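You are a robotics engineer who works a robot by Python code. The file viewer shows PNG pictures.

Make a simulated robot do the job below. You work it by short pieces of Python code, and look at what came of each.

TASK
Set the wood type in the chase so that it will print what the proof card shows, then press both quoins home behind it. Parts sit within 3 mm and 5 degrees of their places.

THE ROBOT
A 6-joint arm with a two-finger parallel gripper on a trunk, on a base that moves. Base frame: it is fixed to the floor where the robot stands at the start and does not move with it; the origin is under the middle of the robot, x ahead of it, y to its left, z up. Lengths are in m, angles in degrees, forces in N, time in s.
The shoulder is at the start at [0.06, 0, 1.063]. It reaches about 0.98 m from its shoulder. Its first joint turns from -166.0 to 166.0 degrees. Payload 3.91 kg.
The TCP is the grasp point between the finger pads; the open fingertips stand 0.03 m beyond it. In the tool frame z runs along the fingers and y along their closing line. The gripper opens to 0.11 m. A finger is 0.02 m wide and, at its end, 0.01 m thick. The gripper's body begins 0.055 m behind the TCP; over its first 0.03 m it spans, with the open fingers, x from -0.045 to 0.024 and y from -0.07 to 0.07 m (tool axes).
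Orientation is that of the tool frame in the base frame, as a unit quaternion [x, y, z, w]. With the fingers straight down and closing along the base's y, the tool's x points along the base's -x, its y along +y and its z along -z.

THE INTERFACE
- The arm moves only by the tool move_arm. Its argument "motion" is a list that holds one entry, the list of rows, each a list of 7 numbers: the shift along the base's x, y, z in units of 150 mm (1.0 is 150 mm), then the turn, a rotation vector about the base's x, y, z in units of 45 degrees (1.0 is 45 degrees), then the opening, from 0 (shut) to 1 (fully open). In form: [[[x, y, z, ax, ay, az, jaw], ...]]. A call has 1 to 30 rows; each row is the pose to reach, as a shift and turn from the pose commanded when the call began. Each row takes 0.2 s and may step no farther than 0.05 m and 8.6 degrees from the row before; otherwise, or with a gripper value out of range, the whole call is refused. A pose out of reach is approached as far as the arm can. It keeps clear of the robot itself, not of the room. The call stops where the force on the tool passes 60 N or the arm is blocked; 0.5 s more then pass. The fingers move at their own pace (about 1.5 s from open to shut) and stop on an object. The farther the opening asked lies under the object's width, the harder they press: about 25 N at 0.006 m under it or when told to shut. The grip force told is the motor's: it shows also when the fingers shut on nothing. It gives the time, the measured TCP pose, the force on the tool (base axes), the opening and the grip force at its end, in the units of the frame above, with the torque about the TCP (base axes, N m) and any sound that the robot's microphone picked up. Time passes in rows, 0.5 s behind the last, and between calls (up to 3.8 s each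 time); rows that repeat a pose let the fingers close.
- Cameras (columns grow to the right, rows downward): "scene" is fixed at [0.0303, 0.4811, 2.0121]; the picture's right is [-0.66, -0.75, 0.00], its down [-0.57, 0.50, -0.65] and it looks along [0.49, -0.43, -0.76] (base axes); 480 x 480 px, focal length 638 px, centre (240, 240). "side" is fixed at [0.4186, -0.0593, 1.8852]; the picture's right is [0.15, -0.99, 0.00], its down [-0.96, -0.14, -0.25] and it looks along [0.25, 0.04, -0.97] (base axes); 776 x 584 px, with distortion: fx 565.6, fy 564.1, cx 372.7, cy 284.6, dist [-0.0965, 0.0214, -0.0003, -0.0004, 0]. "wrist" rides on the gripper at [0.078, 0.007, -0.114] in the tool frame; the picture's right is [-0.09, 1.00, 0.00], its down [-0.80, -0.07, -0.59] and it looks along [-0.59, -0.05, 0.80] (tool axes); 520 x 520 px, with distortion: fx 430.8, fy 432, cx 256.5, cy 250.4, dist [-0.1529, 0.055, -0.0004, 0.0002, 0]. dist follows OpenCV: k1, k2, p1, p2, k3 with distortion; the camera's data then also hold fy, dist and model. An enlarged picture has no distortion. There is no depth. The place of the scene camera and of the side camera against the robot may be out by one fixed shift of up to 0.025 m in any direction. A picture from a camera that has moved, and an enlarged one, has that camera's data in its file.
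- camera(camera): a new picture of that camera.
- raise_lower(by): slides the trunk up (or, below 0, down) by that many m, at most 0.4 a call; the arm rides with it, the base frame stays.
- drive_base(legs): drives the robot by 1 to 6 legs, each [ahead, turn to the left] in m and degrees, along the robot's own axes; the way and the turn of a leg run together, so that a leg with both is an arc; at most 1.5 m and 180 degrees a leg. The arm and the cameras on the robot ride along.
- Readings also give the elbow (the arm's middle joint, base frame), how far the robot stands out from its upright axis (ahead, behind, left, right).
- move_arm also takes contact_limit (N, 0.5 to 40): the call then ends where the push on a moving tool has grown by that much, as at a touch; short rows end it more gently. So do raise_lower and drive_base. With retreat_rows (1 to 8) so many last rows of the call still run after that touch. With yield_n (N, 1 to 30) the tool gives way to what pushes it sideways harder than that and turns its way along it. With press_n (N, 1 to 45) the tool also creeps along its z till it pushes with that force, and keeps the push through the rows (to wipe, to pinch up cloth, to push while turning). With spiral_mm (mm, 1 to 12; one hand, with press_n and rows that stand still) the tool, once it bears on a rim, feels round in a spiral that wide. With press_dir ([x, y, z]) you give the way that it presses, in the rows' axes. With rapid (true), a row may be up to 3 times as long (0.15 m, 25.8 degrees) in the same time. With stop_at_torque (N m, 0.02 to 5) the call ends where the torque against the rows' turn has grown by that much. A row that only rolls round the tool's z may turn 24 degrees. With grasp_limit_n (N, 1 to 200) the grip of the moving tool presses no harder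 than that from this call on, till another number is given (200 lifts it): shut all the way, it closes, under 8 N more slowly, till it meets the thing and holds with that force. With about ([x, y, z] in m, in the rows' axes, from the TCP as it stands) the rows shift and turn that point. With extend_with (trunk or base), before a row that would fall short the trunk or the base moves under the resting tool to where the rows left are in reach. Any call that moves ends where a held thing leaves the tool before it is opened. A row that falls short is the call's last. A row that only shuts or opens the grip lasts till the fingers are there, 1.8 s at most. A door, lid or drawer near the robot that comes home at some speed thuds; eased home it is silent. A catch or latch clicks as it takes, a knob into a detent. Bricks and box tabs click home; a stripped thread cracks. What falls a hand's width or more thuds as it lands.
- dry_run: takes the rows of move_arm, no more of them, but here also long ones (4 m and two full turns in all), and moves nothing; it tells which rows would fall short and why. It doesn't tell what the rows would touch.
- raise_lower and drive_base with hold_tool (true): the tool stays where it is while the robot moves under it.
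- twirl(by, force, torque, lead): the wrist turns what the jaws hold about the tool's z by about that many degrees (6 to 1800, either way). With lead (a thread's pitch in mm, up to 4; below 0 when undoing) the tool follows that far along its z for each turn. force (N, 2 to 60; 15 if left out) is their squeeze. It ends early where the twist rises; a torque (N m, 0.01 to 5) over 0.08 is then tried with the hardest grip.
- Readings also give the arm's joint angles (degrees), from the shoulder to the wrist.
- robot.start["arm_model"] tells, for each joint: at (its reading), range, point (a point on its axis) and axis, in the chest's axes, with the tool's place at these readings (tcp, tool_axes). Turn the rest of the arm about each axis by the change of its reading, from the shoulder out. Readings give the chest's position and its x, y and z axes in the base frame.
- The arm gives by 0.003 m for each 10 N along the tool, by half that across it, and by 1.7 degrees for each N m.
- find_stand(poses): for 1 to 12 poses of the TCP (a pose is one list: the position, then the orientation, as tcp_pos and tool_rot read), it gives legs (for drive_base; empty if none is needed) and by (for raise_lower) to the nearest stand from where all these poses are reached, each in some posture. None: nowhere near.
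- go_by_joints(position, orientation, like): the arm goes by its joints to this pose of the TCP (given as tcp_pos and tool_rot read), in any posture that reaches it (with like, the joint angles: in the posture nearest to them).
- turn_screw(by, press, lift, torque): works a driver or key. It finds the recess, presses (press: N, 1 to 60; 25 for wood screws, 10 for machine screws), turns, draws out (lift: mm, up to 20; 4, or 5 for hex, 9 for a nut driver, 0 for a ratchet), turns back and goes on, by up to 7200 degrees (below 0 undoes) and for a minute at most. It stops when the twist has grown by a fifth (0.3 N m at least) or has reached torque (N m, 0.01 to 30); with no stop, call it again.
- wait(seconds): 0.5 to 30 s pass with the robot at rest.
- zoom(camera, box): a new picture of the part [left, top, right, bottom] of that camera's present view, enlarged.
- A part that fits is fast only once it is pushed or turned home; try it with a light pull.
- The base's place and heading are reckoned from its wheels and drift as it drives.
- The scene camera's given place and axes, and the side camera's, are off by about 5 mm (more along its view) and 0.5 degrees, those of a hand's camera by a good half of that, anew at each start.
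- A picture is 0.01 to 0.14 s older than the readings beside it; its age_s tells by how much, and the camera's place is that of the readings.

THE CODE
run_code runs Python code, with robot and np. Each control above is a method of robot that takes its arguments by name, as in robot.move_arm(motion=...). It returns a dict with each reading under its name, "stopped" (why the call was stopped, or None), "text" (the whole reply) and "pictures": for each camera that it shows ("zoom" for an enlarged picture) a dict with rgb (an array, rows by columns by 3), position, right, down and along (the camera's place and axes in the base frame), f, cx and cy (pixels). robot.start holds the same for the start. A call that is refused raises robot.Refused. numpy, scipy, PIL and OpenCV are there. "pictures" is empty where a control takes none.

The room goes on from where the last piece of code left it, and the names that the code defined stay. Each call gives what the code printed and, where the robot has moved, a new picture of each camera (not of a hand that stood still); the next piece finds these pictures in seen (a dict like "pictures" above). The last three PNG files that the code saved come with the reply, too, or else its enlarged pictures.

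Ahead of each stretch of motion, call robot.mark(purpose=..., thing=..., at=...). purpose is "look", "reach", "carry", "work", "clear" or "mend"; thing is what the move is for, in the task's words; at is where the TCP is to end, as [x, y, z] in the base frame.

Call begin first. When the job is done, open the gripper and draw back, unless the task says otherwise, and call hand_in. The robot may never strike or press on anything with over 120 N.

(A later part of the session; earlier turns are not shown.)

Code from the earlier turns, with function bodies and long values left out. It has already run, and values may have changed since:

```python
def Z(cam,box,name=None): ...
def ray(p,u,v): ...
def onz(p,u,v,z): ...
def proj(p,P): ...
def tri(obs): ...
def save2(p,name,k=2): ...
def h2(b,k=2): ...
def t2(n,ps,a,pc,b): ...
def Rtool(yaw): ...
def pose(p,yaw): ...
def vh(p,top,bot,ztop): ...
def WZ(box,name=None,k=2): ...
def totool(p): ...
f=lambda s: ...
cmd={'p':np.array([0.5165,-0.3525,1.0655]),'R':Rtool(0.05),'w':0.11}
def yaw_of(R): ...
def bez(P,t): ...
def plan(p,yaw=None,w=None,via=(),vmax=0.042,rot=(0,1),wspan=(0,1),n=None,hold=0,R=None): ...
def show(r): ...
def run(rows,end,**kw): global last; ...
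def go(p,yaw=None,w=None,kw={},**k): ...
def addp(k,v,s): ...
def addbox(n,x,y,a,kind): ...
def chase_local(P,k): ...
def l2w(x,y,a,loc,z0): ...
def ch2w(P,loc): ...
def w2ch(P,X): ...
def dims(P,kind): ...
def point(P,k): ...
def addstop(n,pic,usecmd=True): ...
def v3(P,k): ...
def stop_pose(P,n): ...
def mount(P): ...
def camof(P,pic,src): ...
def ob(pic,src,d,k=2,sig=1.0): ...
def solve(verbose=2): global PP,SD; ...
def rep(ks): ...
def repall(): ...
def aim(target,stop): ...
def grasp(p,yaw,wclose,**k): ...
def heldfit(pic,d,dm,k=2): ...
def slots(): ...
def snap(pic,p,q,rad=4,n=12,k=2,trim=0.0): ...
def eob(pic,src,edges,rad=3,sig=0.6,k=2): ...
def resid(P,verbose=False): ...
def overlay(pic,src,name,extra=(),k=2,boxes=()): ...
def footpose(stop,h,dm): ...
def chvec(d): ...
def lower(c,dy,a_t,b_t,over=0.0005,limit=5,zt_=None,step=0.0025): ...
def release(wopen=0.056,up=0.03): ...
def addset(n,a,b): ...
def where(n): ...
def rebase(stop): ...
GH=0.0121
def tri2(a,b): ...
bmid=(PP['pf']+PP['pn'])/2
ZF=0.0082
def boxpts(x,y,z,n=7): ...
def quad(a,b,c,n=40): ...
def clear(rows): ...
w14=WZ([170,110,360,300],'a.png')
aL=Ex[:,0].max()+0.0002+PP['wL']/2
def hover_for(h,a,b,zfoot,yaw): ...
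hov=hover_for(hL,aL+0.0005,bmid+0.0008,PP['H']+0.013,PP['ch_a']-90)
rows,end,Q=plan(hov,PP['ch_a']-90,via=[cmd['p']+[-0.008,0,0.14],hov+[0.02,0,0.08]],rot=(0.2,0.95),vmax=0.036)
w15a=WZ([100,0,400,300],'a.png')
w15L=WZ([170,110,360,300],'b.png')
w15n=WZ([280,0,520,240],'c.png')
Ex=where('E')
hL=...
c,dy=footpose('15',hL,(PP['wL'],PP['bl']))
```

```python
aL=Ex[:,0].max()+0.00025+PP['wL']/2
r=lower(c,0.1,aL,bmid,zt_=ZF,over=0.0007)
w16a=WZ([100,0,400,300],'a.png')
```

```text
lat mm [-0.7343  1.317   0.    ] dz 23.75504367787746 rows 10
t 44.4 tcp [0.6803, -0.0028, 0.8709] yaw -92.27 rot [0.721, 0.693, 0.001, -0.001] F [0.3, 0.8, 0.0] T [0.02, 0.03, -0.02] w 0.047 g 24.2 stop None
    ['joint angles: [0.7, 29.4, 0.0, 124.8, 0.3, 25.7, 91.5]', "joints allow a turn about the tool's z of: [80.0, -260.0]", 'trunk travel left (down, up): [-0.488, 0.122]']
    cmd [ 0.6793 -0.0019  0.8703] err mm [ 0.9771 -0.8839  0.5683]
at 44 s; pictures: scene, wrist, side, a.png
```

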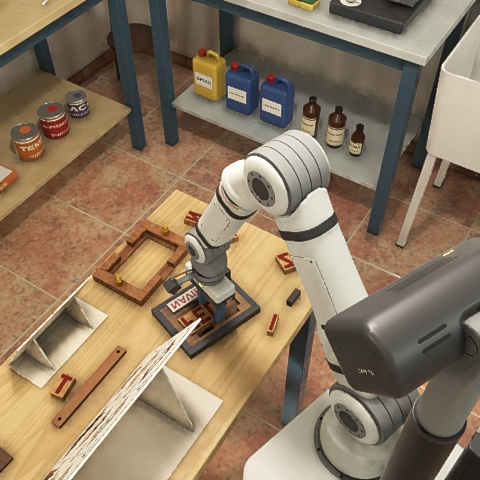

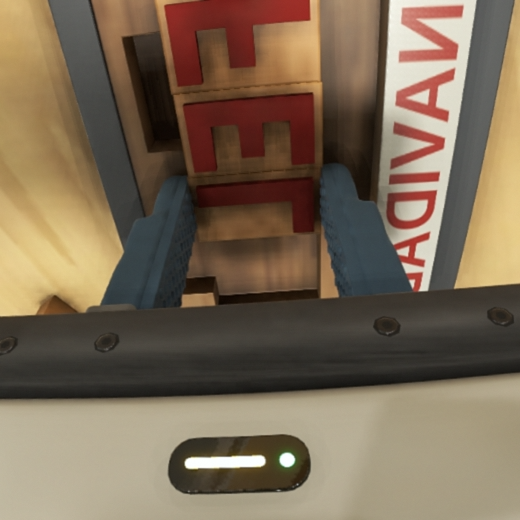

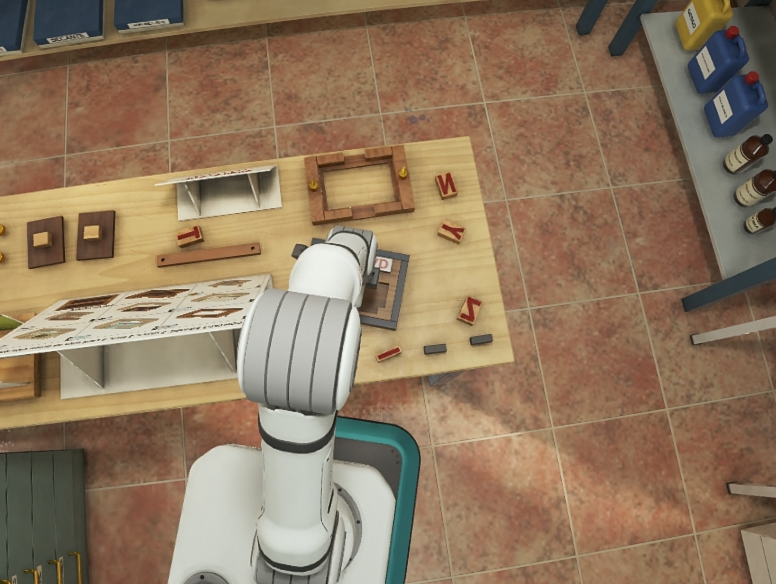

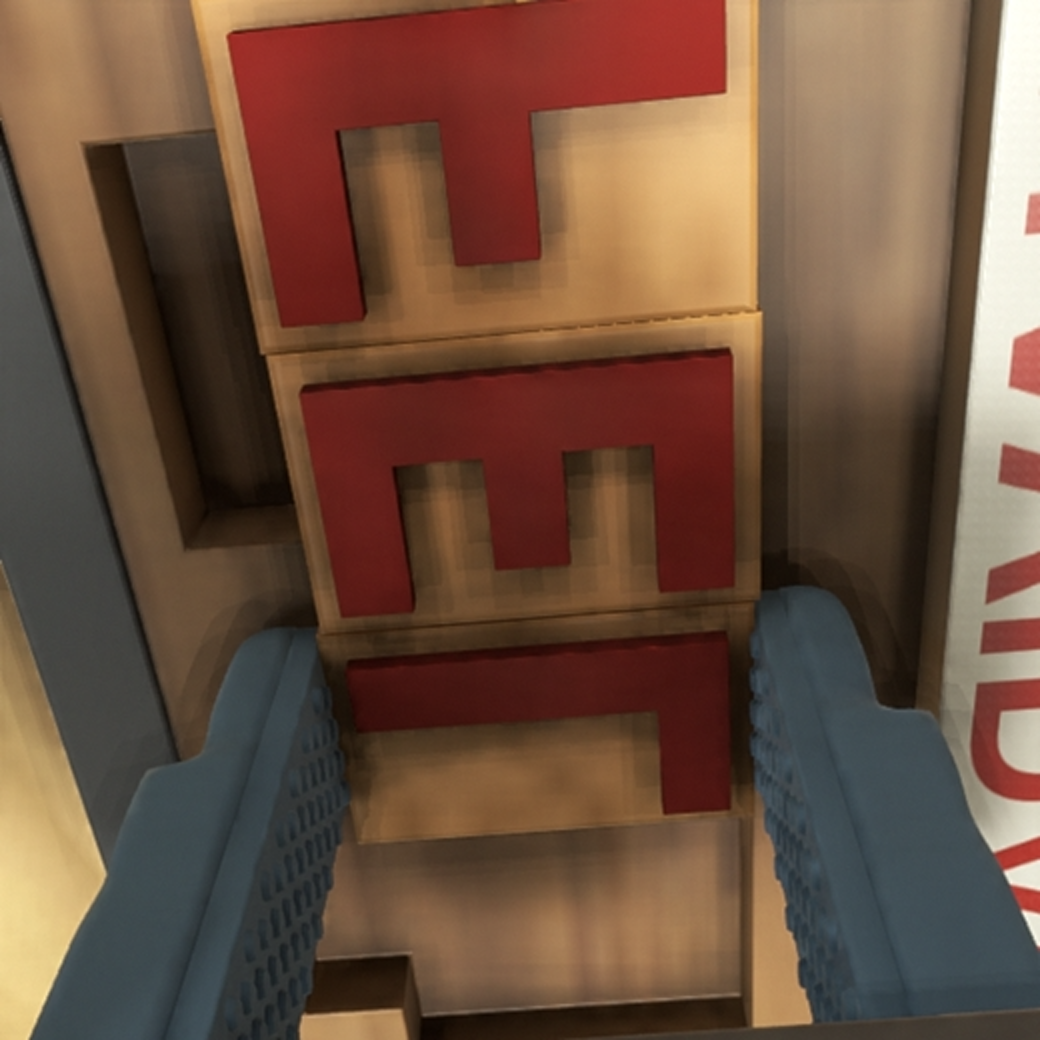

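```python
robot.mark(purpose="clear",thing="wood type L",at=(cmd['p']+[0,0,0.03]).tolist())
r=release()
w17a=WZ([100,0,400,300],'a.png');w17n=WZ([280,0,520,240],'b.png')
yI=PP['I_a']-180
xI=Rtool(yI).apply([1,0,0])
tgt=np.array([PP['I_x'],PP['I_y'],0.886])-0.0037*xI
rows,end,Q=plan(tgt,yI,0.064,via=[cmd['p']+[0,0,0.025],tgt+[0,0,0.05]],vmax=0.03)
print(robot.dry_run(motion=[rows])['text']);clear(rows)
```

```text
t 45.8 tcp [0.6793, -0.0035, 0.9009] yaw -92.27 rot [0.721, 0.693, 0.002, 0.0] F [-0.1, -0.2, -0.3] T [0.01, -0.02, -0.02] w 0.056 g 0.0 stop None
    ['joint angles: [0.7, 25.6, 0.0, 124.4, 0.3, 30.0, 91.5]', "joints allow a turn about the tool's z of: [80.0, -260.0]", 'trunk travel left (down, up): [-0.488, 0.122]']
    cmd [ 0.6793 -0.0019  0.9003] err mm [-0.0229 -1.5839  0.5683]
every row is in reach
[[  0.6783  -0.0027   0.9044  -1.5126   0.0779   0.1604]
 [  0.6698  -0.009    0.9121  -6.0505   0.0835   0.1678]
 [  0.6538  -0.0208   0.9179 -13.2356   0.0901   0.1826]
 [  0.6363  -0.0337   0.9208 -20.7988   0.0981   0.2002]
 [  0.6187  -0.0468   0.9212 -28.3619   0.1082   0.2199]
 [  0.6011  -0.0597   0.919  -35.9251   0.1188   0.2413]
 [  0.5841  -0.0723   0.9134 -43.4883   0.1282   0.2629]
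 [  0.5703  -0.0825   0.902  -50.6733   0.1377   0.2766]
 [  0.5656  -0.0859   0.8904 -55.2112   0.1419   0.2804]
 [  0.5653  -0.0862   0.886  -56.7239   0.143    0.2805]]
at 46 s; pictures: scene, wrist, side, a.png, b.png
```

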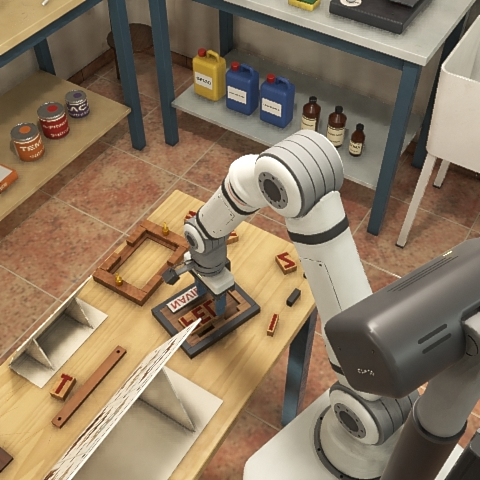

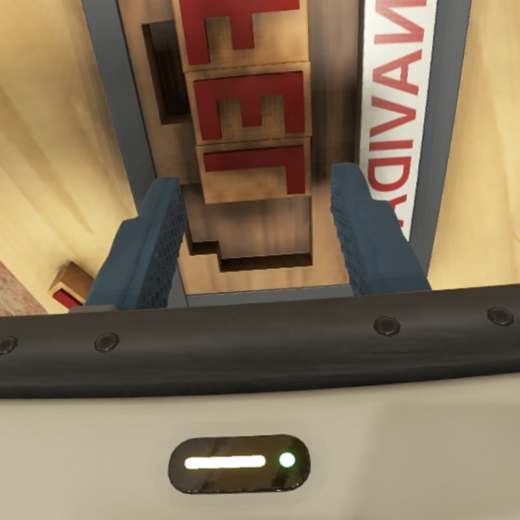

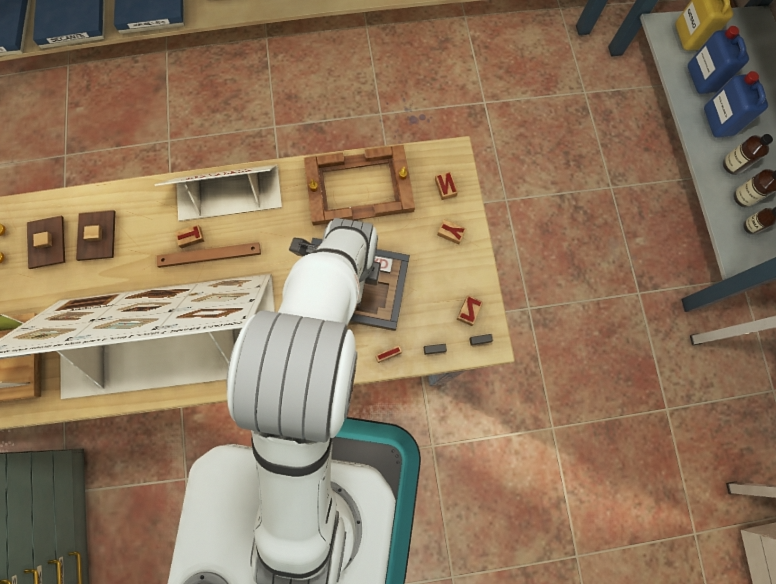

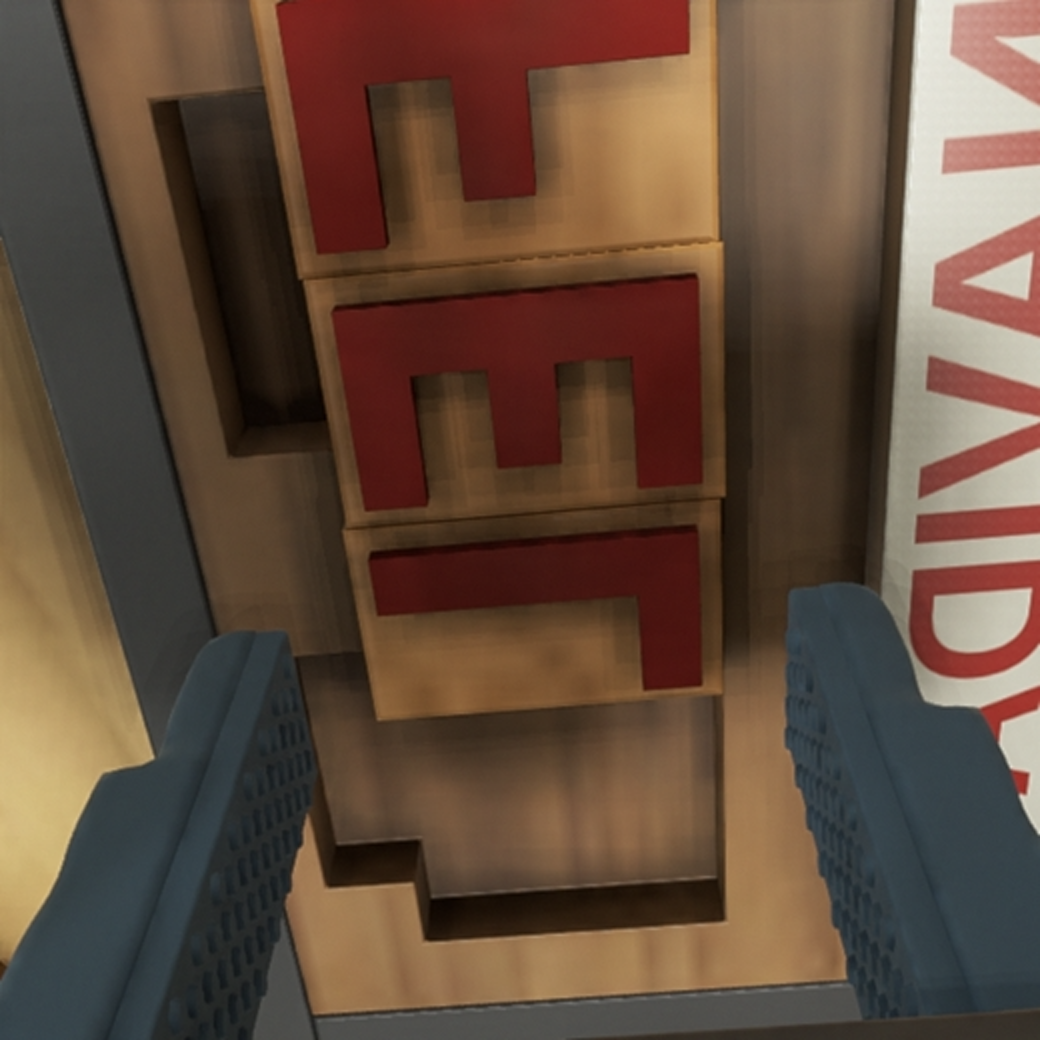

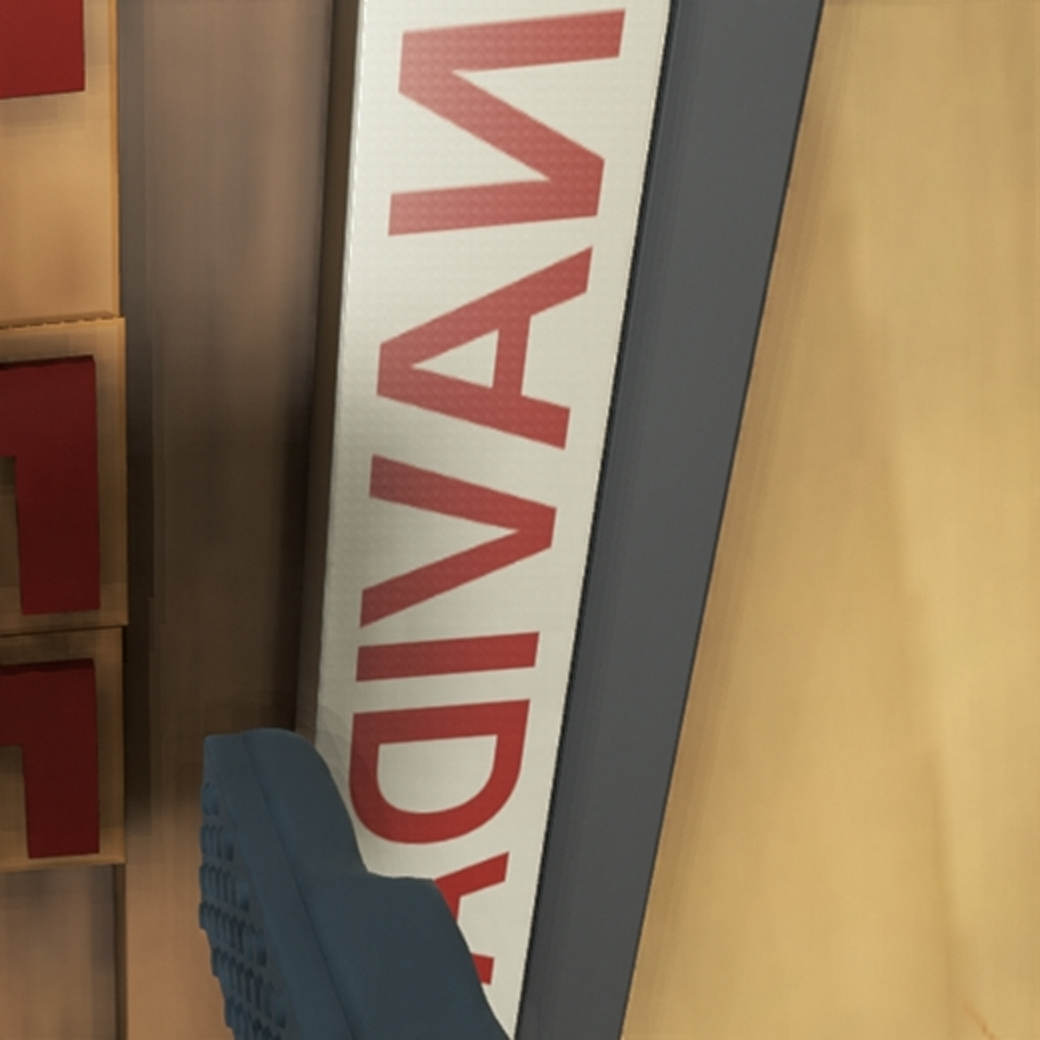

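```python
addset('L',aL,bmid);addstop('17',w17a,False)
ob(w17a,'17',{'q1L':(147,99),'q1R':(229,457),'sE1':(303,280),'sE2':(723,241),'sE3':(726,496),'sL1':(343,530),'sL2':(721,499),'sL3':(723,694),'sL4':(377,721),'pFR':(726,921),'pNR':(424,941),'q2Rt':(413,882),'q2R':(326,888),'pFR_':(717,876),'q2Rt_':(421,840)})
eob(w17n,'17',{('FL','FR'):((819,20),(625,1020)),('nFL','nFR'):((667,20),(516,1020))})
eob(w17a,'17',{('NL','NR'):((5,255),(150,735)),('q1L','q1R'):((152,120),(225,440))})
solve(2.5);where('F');where('E');Lx=where('L');rep(['pl','wI','wZ']);rebase('17')
tgt=np.array([PP['I_x'],PP['I_y'],0.886])-0.0037*xI
robot.mark(purpose="reach",thing="wood type I",at=[tgt[0],tgt[1],0.862])
r=go(tgt,yI,0.064,via=[cmd['p']+[0,0,0.02],tgt+[0,0,0.045]],vmax=0.03)
w18=WZ([160,90,380,310],'a.png')
```

```text
cost 147.5 n 876
3 {'FR_': (-0.0, 2.9)}
6 {'mL_': (1.6, -2.6)}
edge 6 pFL_ pFR_ [1.7882 0.8706]
F a -66.83..-36.93 b -37.86..10.07 top 27.02 yaw 0.03
E a -36.81..-6.91 b -37.48..10.48 top 26.76 yaw -0.08
L a -6.71..21.05 b -38.15..9.82 top 27.10 yaw -0.12
pl=135.53±0.23  wI=13.58±0.21  wZ=31.70±0.20
t 48.3 tcp [0.5652, -0.0872, 0.8856] yaw -149.04 rot [0.964, 0.267, 0.001, -0.001] F [0.7, -0.2, -0.6] T [0.02, -0.02, 0.01] w 0.0642 g 0.1 stop None
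    ['joint angles: [15.8, 19.2, 0.0, 142.0, 0.5, 18.8, 132.8]', "joints allow a turn about the tool's z of: [40.0, -300.0]", 'trunk travel left (down, up): [-0.488, 0.122]']
    cmd [ 0.5653 -0.0862  0.886 ] err mm [-0.095  -1.0175 -0.4   ]
at 48 s; pictures: scene, wrist, side, a.png
```

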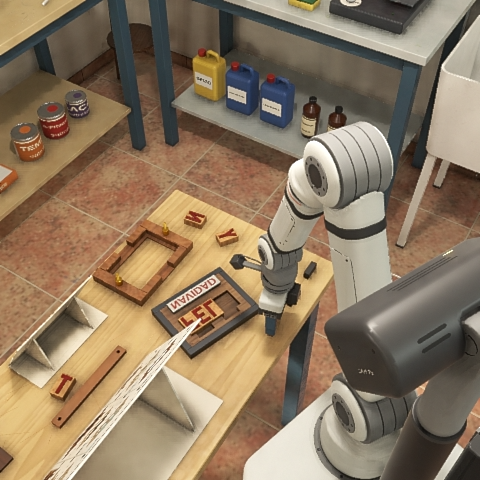

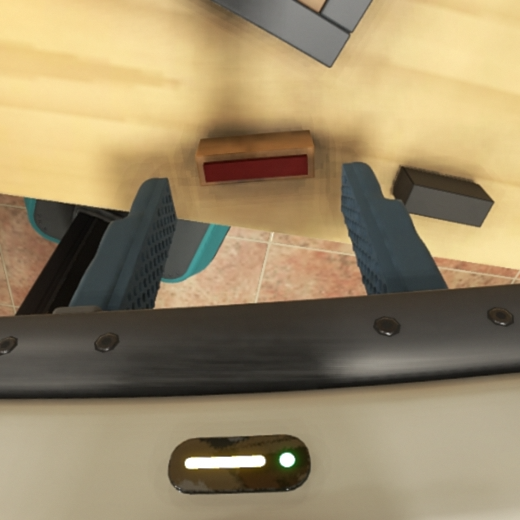

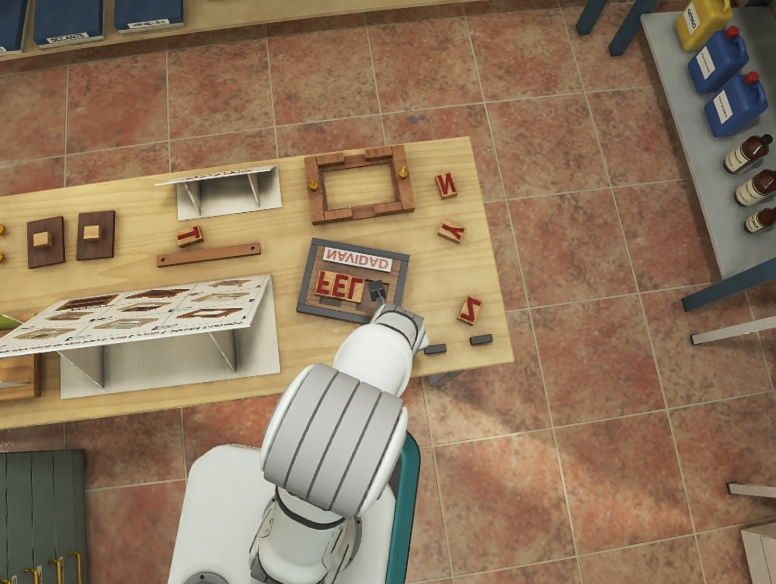

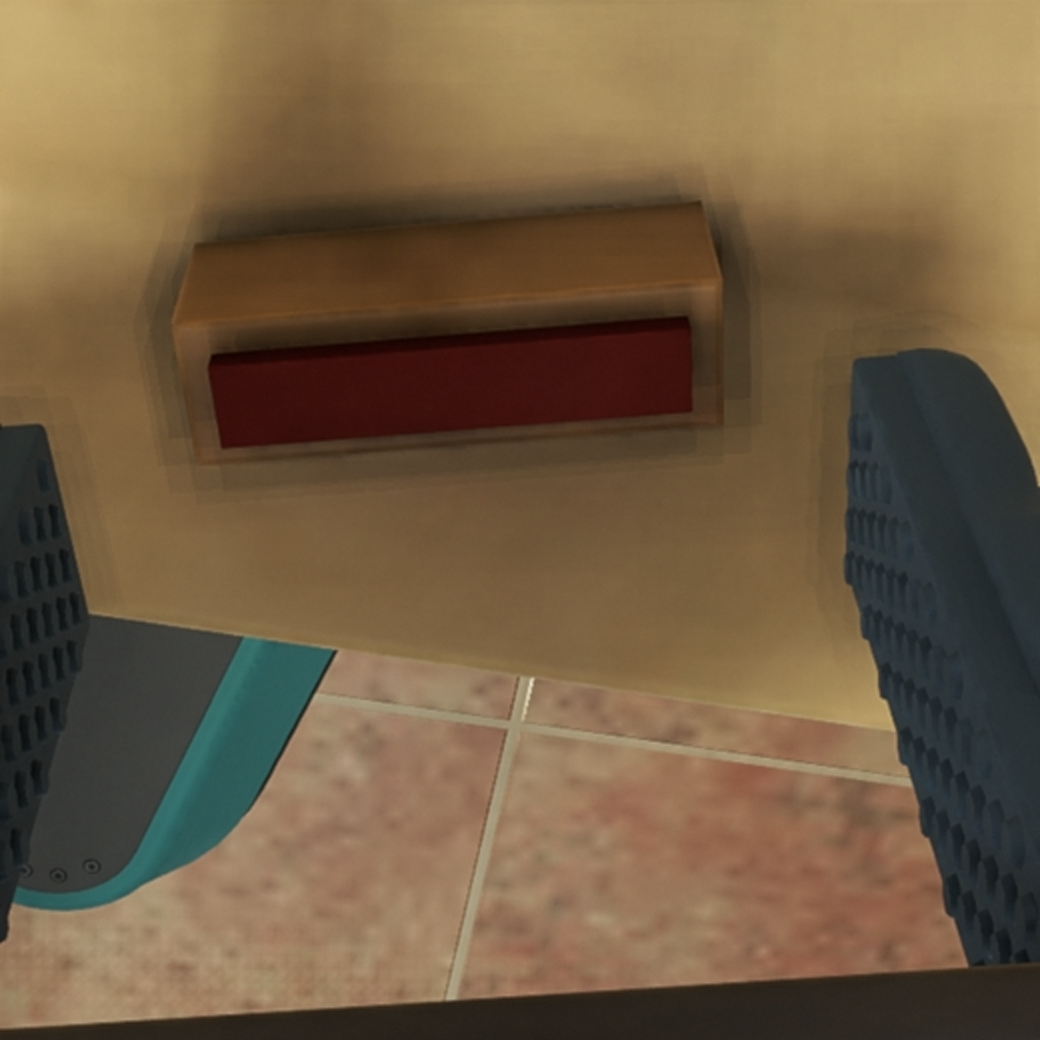

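```python
w18q=WZ([385,140,505,260],'b.png');w18c=WZ([250,0,400,150],'c.png')
addstop('18',w18,False)
ob(w18,'18',{'I1':(173,322),'I2':(722,277),'I3':(724,423),'I4':(197,465),'I1_':(195,245),'I2_':(701,201)})
solve(2.5);rep(['wI','bl','bh','zt','I_x','I_y','I_a'])
h=heldfit(w18,{'A':(173,322),'B':(722,277),'C':(724,423),'D':(197,465),'A_':(195,245),'B_':(701,201)},(PP['wI'],PP['bl'],PP['bh']))
p,Rt=stop_pose(PP,'18');m=Rt.inv().apply(np.array([PP['I_x'],PP['I_y'],PP['zt']])-p);print('model foot in tool',m*1000,yaw_of(Rt))
assert np.abs(m-h[:3]).max()<0.001
rebase('18')
tgt=np.array([PP['I_x'],PP['I_y'],PP['zt']+GH+0.03])-0.0040*xI
robot.mark(purpose="reach",thing="wood type I",at=tgt.tolist())
r=grasp(tgt,yaw_of(cmd['R'])+PP['I_a']-180-yaw_of(Rt),0.040)
w19=WZ([170,110,360,300],'a.png')
```

```text
cost 150.8 n 900
3 {'FR_': (-0.0, 2.9)}
6 {'mL_': (1.6, -2.6)}
edge 6 pFL_ pFR_ [1.7862 0.8688]
wI=13.72±0.14  bl=47.91±0.09  bh=18.43±0.15  zt=820.42±0.52  I_x=568.40±0.30  I_y=-84.33±0.30  I_a=30.95±0.18
held foot centre mm [ 3.2503 -0.0072 64.7047] rot [ 0.075  -0.5961  0.017 ] res 0.62
model foot in tool [ 3.3813  0.0144 64.6179] -149.042457468398
t 50.6 tcp [0.5665, -0.0871, 0.8631] yaw -148.90 rot [0.963, 0.268, 0.001, -0.001] F [-0.8, 0.1, 1.0] T [0.01, 0.02, 0.0] w 0.0471 g 25.7 stop None
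    ['mean force: [0.04, -0.04, -0.43]', 'joint angles: [15.8, 23.0, 0.0, 142.1, 0.5, 14.9, 132.7]', "joints allow a turn about the tool's z of: [40.0, -300.0]", 'trunk travel left (down, up): [-0.488, 0.122]']
    cmd [ 0.565  -0.0864  0.8625] err mm [ 1.536  -0.7231  0.5785]
at 51 s; pictures: scene, wrist, side, b.png, c.png, a.png
```

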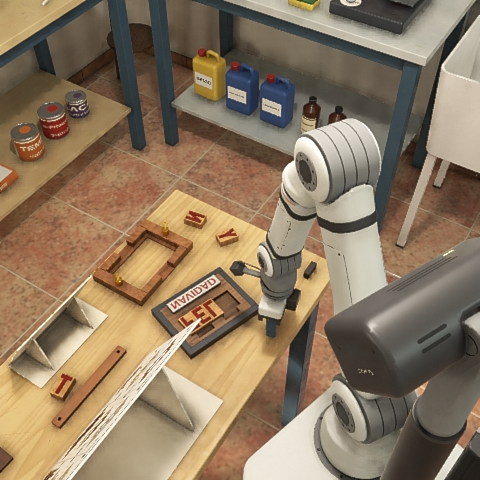

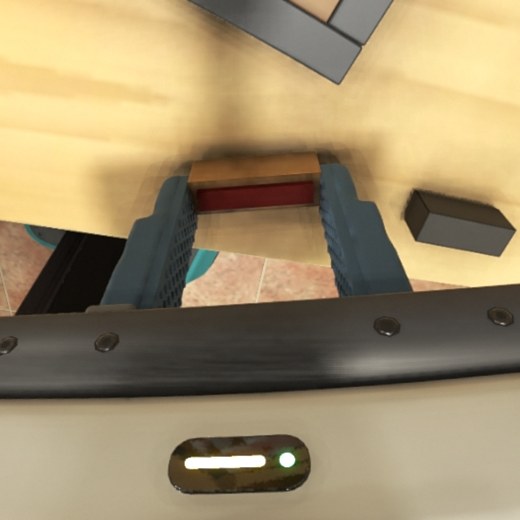

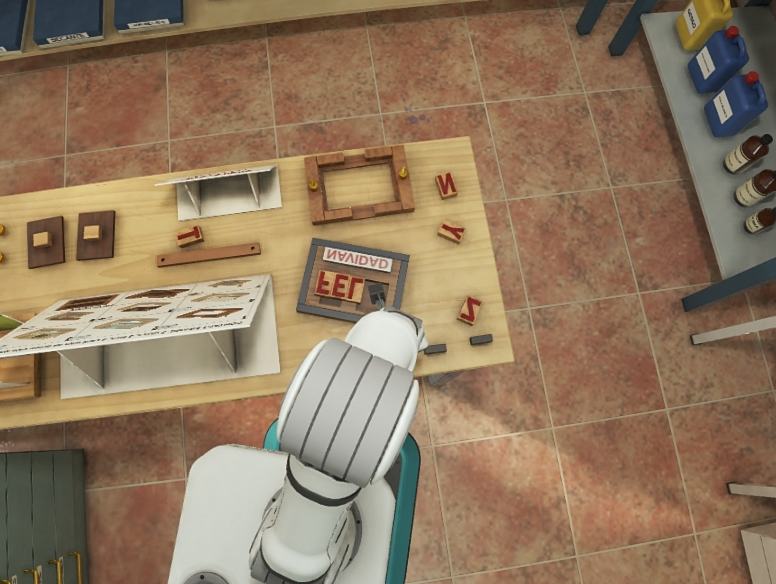

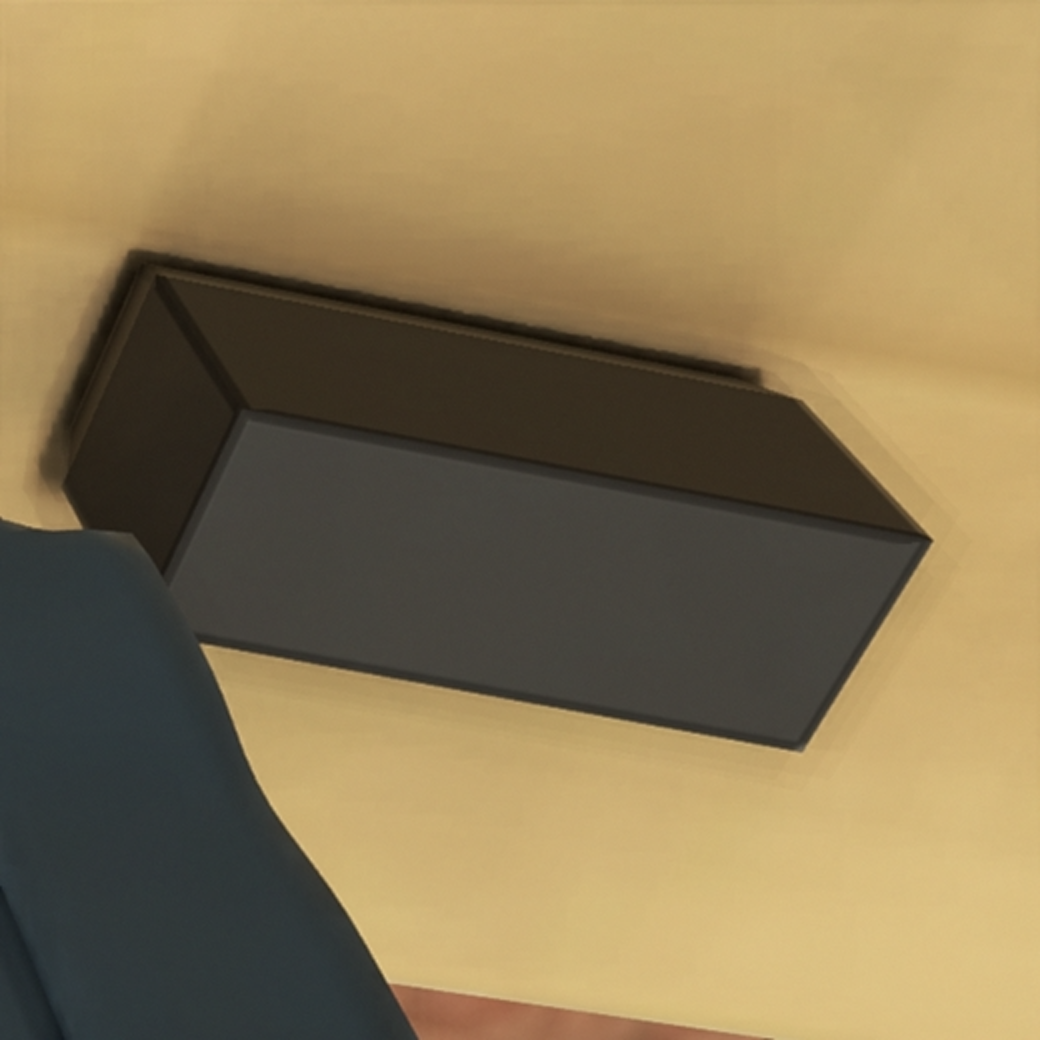

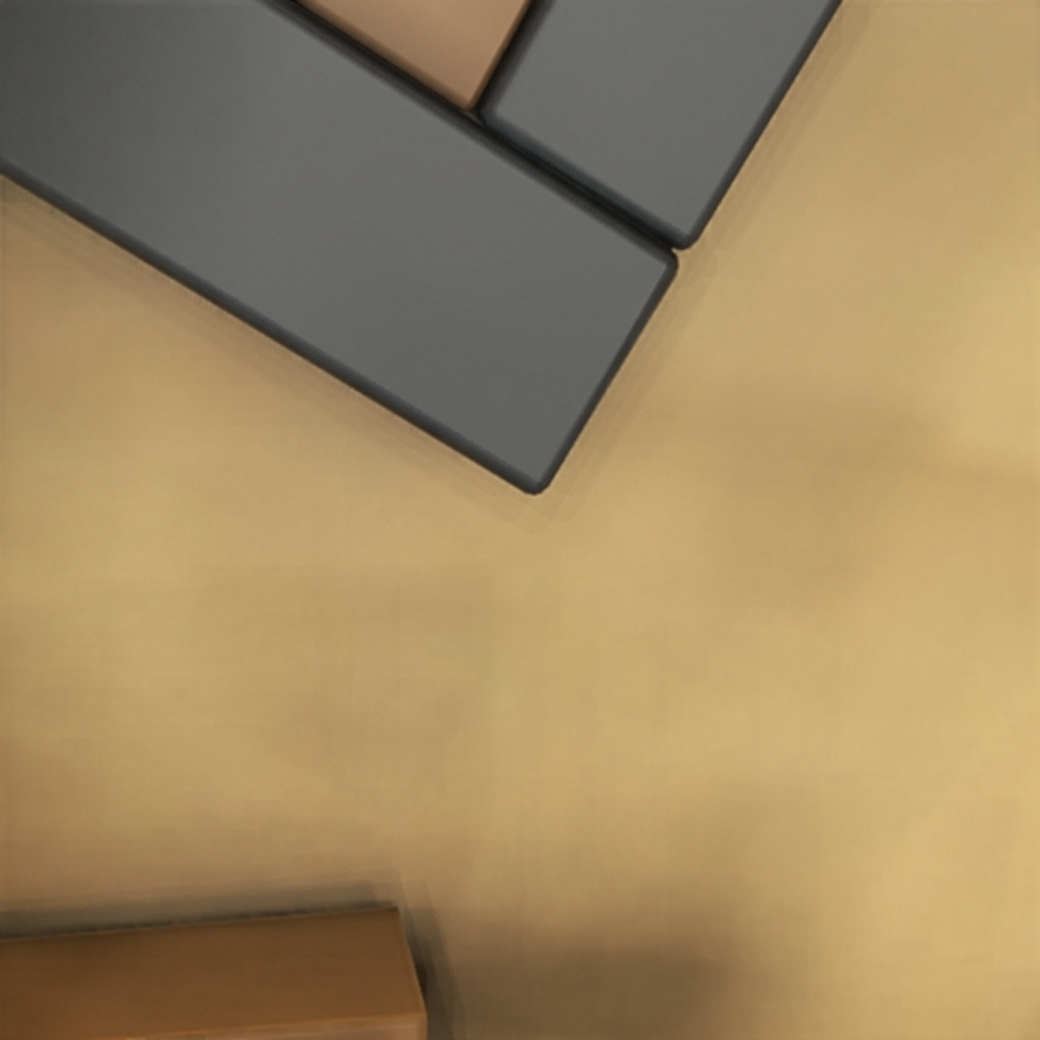

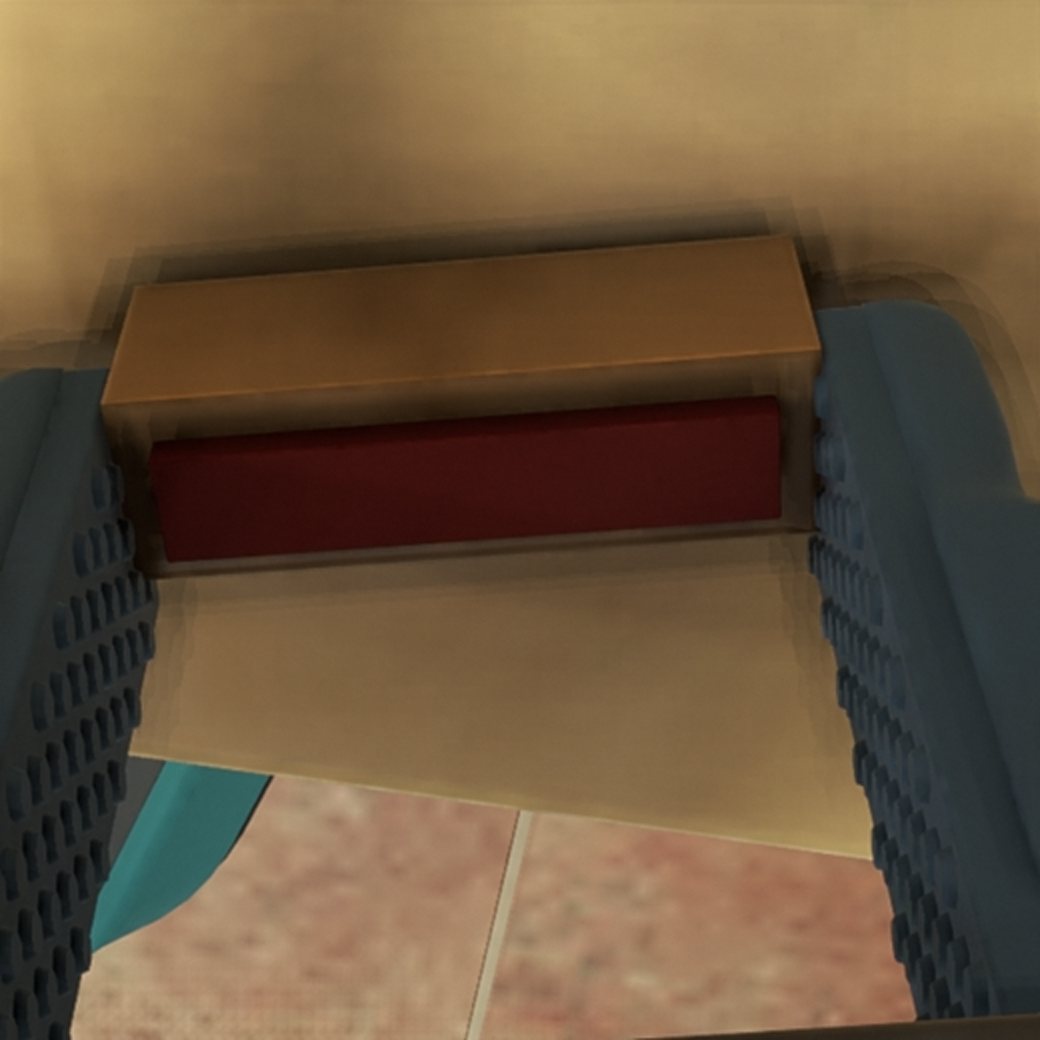

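```python
hI=heldfit(w19,{'A':(102,406),'B':(821,349),'C':(820,531),'D':(139,581),'A_':(134,288),'B_':(792,235)},(PP['wI'],PP['bl'],PP['bh']))
ob(w18q,'18',{'Qa1':(240,409),'Qa2':(934,540),'Qa3':(803,752)},sig=1.5);ob(w18c,'18',{'NR':(540,500)},sig=2)
solve(2.5);rep(['ql','qw','qh','Qa_x','Qa_y','Qa_a'])
Lx=where('L');aI=Lx[:,0].max()+0.0001+PP['wI']/2
hov=hover_for(hI,aI+0.002,bmid+0.0005,PP['H']+0.007,PP['ch_a']-90)
robot.mark(purpose="carry",thing="wood type I",at=(hov-[0,0,0.018]).tolist())
r=go(hov,PP['ch_a']-90,via=[cmd['p']+[0,0,0.08],hov+[0,0,0.045]],rot=(0.1,0.9),vmax=0.028)
w20a=WZ([100,0,400,300],'a.png');w20I=WZ([170,110,360,300],'b.png');w20n=WZ([280,60,520,300],'c.png')
```

```text
held foot centre mm [ 3.2375 -0.0167 41.7647] rot [-0.0951  0.1934  0.0217] res 0.71
cost 154.3 n 908
3 {'FR_': (-0.0, 2.8)}
6 {'mL_': (1.6, -2.6)}
edge 6 pFL_ pFR_ [1.7855 0.8759]
ql=39.70±0.13  qw=13.82±0.11  qh=19.97±0.23  Qa_x=589.90±0.30  Qa_y=-168.44±0.32  Qa_a=14.65±0.18
L a -6.73..21.04 b -38.14..9.83 top 27.14 yaw -0.12
t 53.3 tcp [0.6798, -0.0308, 0.8889] yaw -92.43 rot [0.722, 0.692, -0.002, 0.0] F [0.3, 0.3, -0.9] T [-0.01, 0.02, 0.0] w 0.0471 g 24.3 stop None
    ['joint angles: [4.3, 27.3, 0.0, 124.3, -0.3, 28.5, 88.5]', "joints allow a turn about the tool's z of: [80.0, -260.0]", 'trunk travel left (down, up): [-0.488, 0.122]']
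    cmd [ 0.6785 -0.0316  0.8877] err mm [1.3096 0.7571 1.2486]
at 53 s; pictures: scene, wrist, side, a.png, b.png, c.png
```

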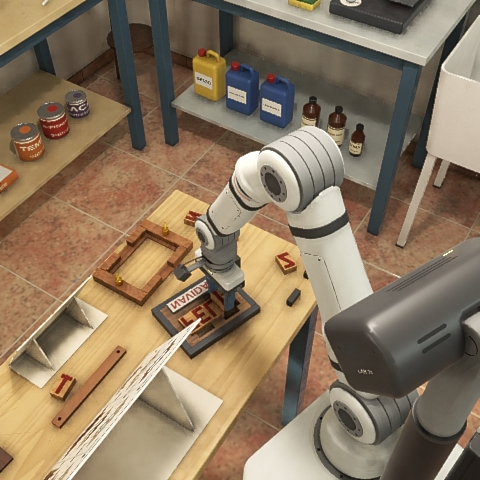

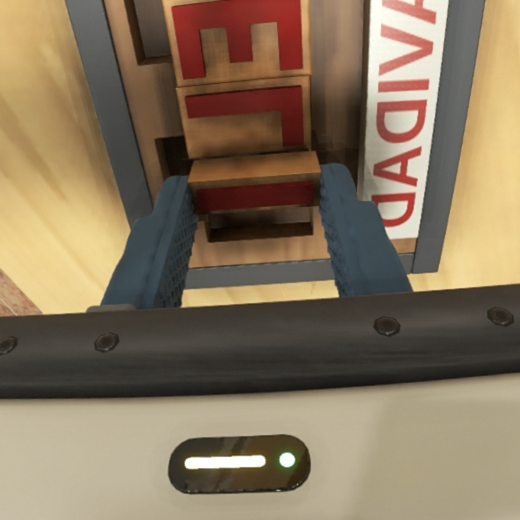

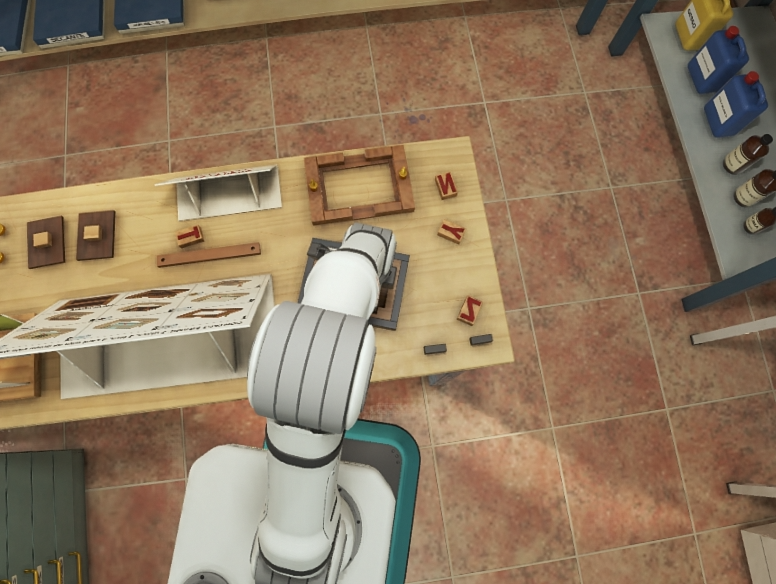

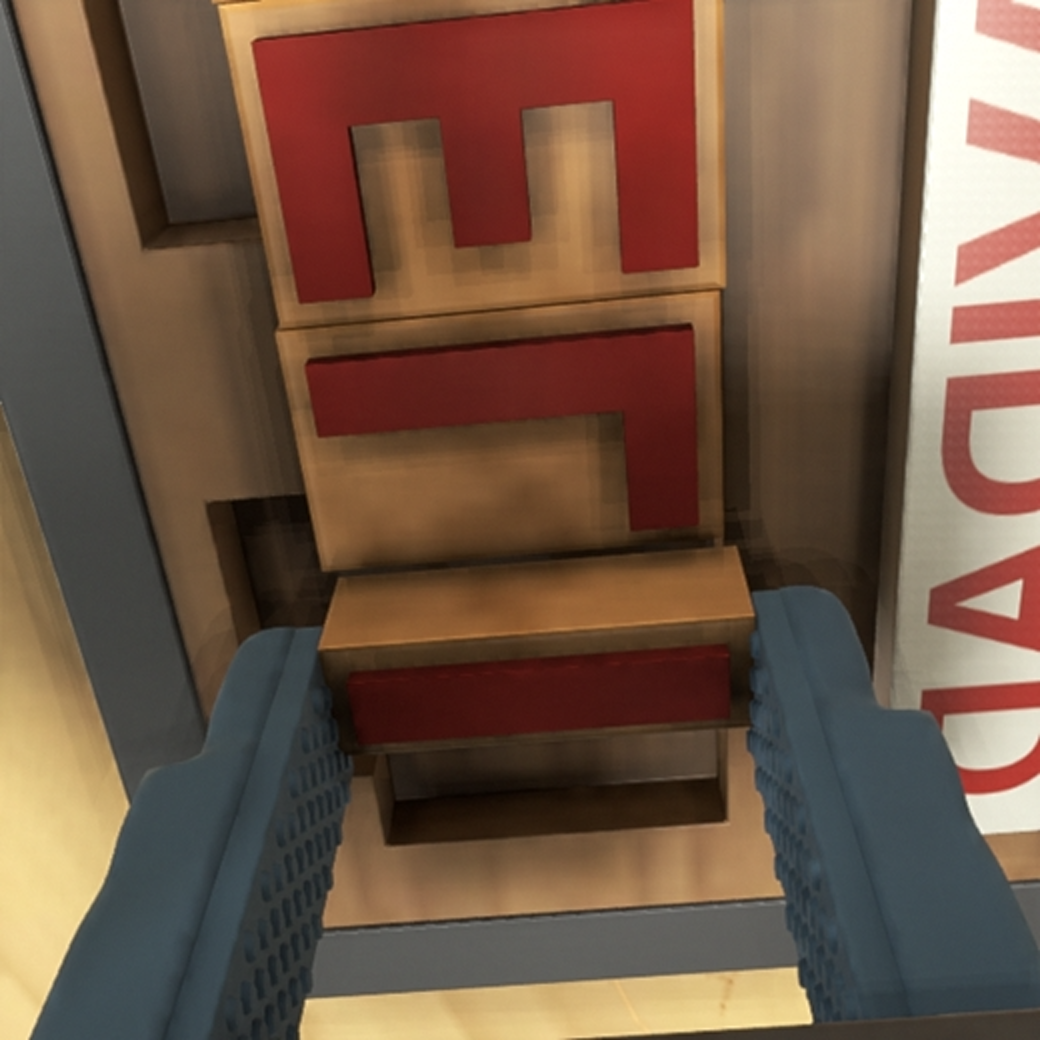

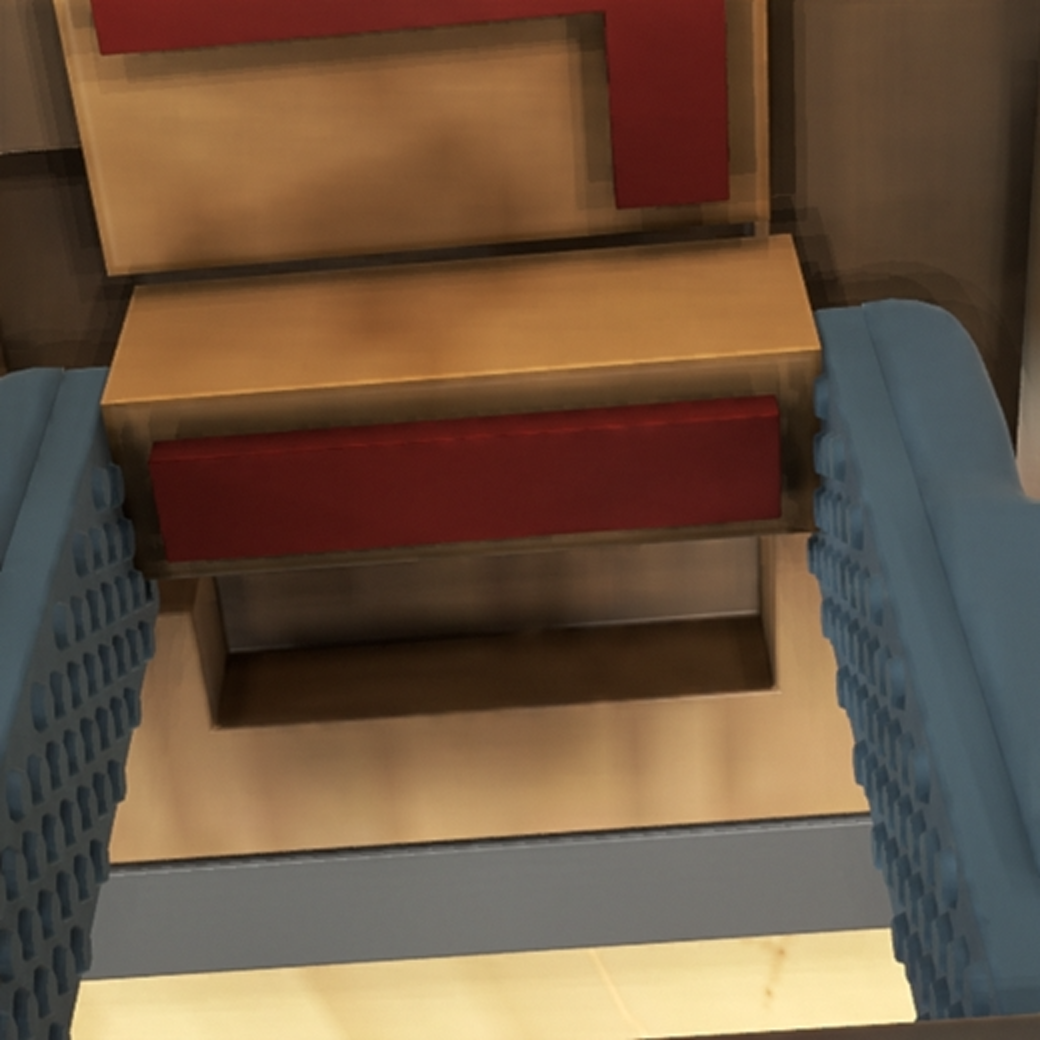

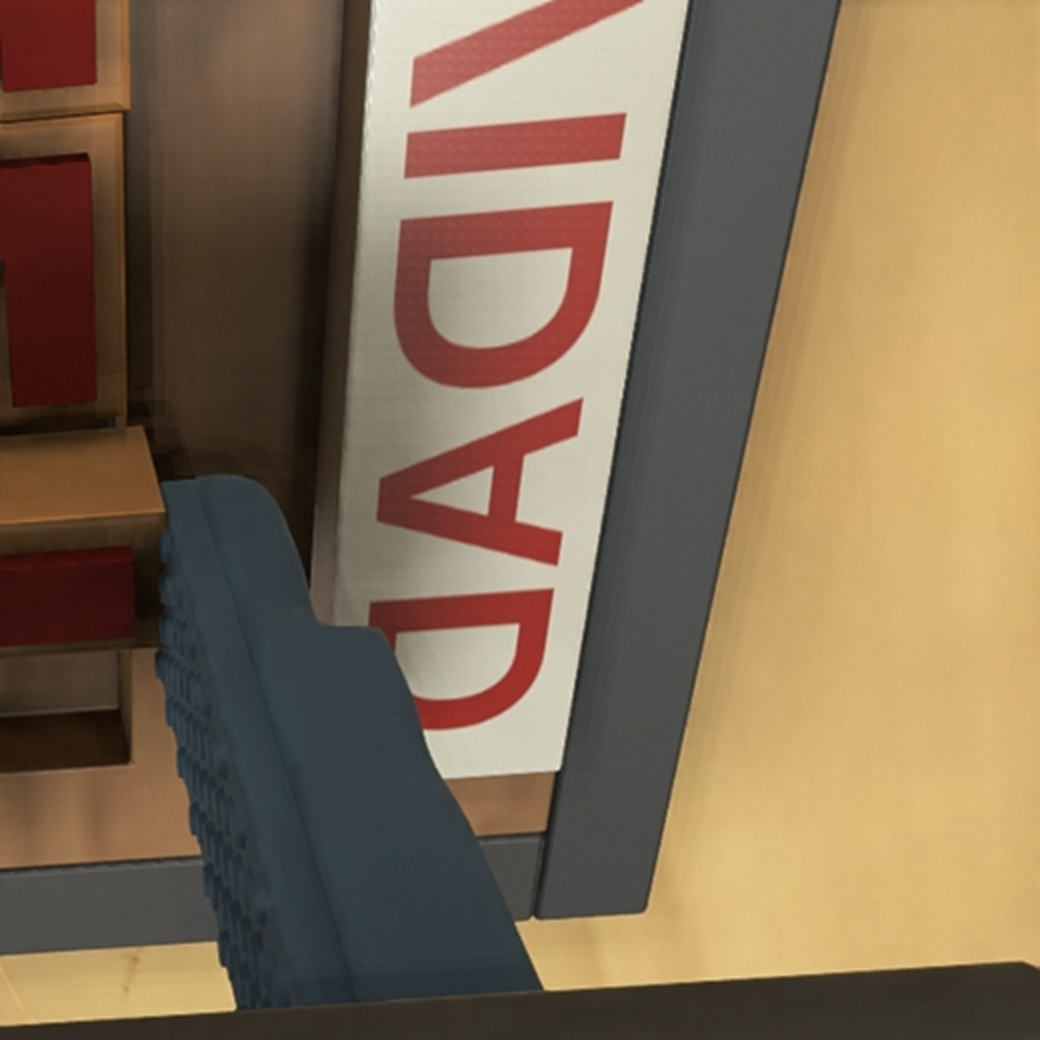

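```python
addstop('20',w20a,False)
ob(w20a,'20',{'q1R':(142,250),'q2L':(205,501),'sL1':(275,331),'sL2':(721,291),'sL3':(724,536),'sL4':(321,571),'sE3':(726,287)})
ob(w20I,'20',{'sL3':(770,220),'sL4':(107,276),'pFR':(777,689),'pNR':(215,729),'q2Rt':(193,612),'pFR_':(760,611)})
ob(w20n,'20',{'FR':(647,912),'nFR':(561,770)})
eob(w20n,'20',{('FL','FR'):((837,20),(651,895)),('nFL','nFR'):((686,20),(564,750))})
eob(w20a,'20',{('NL','NR'):((5,420),(124,785))})
eob(w20I,'20',{('NR','FR'):((100,980),(870,929))})
solve(2.5);Lx=where('L');rep(['pl','wI','wZ','wL'])
hI=heldfit(w20I,{'A':(102,406),'B':(821,348),'C':(820,531),'D':(139,581),'A_':(134,287),'B_':(792,234)},(PP['wI'],PP['bl'],PP['bh']))
c,dy=footpose('20',hI,(PP['wI'],PP['bl']))
```

```text
cost 160.1 n 958
3 {'FR_': (-0.0, 2.7)}
6 {'mL_': (1.5, -2.7)}
edge 6 pFL_ pFR_ [1.6852 0.8251]
L a -6.84..20.91 b -38.14..9.80 top 27.34 yaw -0.07
pl=135.51±0.22  wI=13.72±0.14  wZ=31.72±0.20  wL=27.70±0.12
held foot centre mm [ 3.3388 -0.005  41.6818] rot [-0.1074  0.3092 -0.0141] res 0.87
foot corners in chase mm
 [[ 22.5985 -36.537   26.0862]
 [ 22.681   11.3686  26.1143]
 [ 36.4058  11.3449  26.0552]
 [ 36.3232 -36.5606  26.0271]] 
 centre [ 29.5021 -12.596   26.0707] yaw off -0.1 | pocket a ±67.75 b -38.58..10.57 rim 18.48 floor 6.10
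at 53 s; pictures: none, as the robot has not moved
```

```python
aI=Lx[:,0].max()+0.0002+PP['wI']/2
r=lower(c,dy,aI,bmid,zt_=ZF,over=0.0005)
w21a=WZ([100,0,400,300],'a.png')
```

```text
lat mm [-1.3675  1.585   0.    ] dz 18.370700818646377 rows 9
t 55.9 tcp [0.6779, -0.0291, 0.869] yaw -92.59 rot [0.723, 0.691, -0.002, -0.001] F [0.1, -0.2, 2.0] T [0.02, 0.03, 0.01] w 0.0471 g 24.3 stop stopped in row 9: the force on the tool changed by as much as was asked; the commanded pose now lies on the row's line, as far along as the tool got
    ['joint angles: [4.1, 29.4, 0.0, 124.9, -0.3, 25.8, 88.8]', "joints allow a turn about the tool's z of: [80.0, -260.0]", 'trunk travel left (down, up): [-0.488, 0.122]', "stopped in row 9: the force on the tool changed by as much as was asked; the commanded pose now lies on the row's line, as far along as the tool got"]
    cmd [ 0.6779 -0.0291  0.869 ] err mm [0. 0. 0.]
at 56 s; pictures: scene, wrist, side, a.png
```

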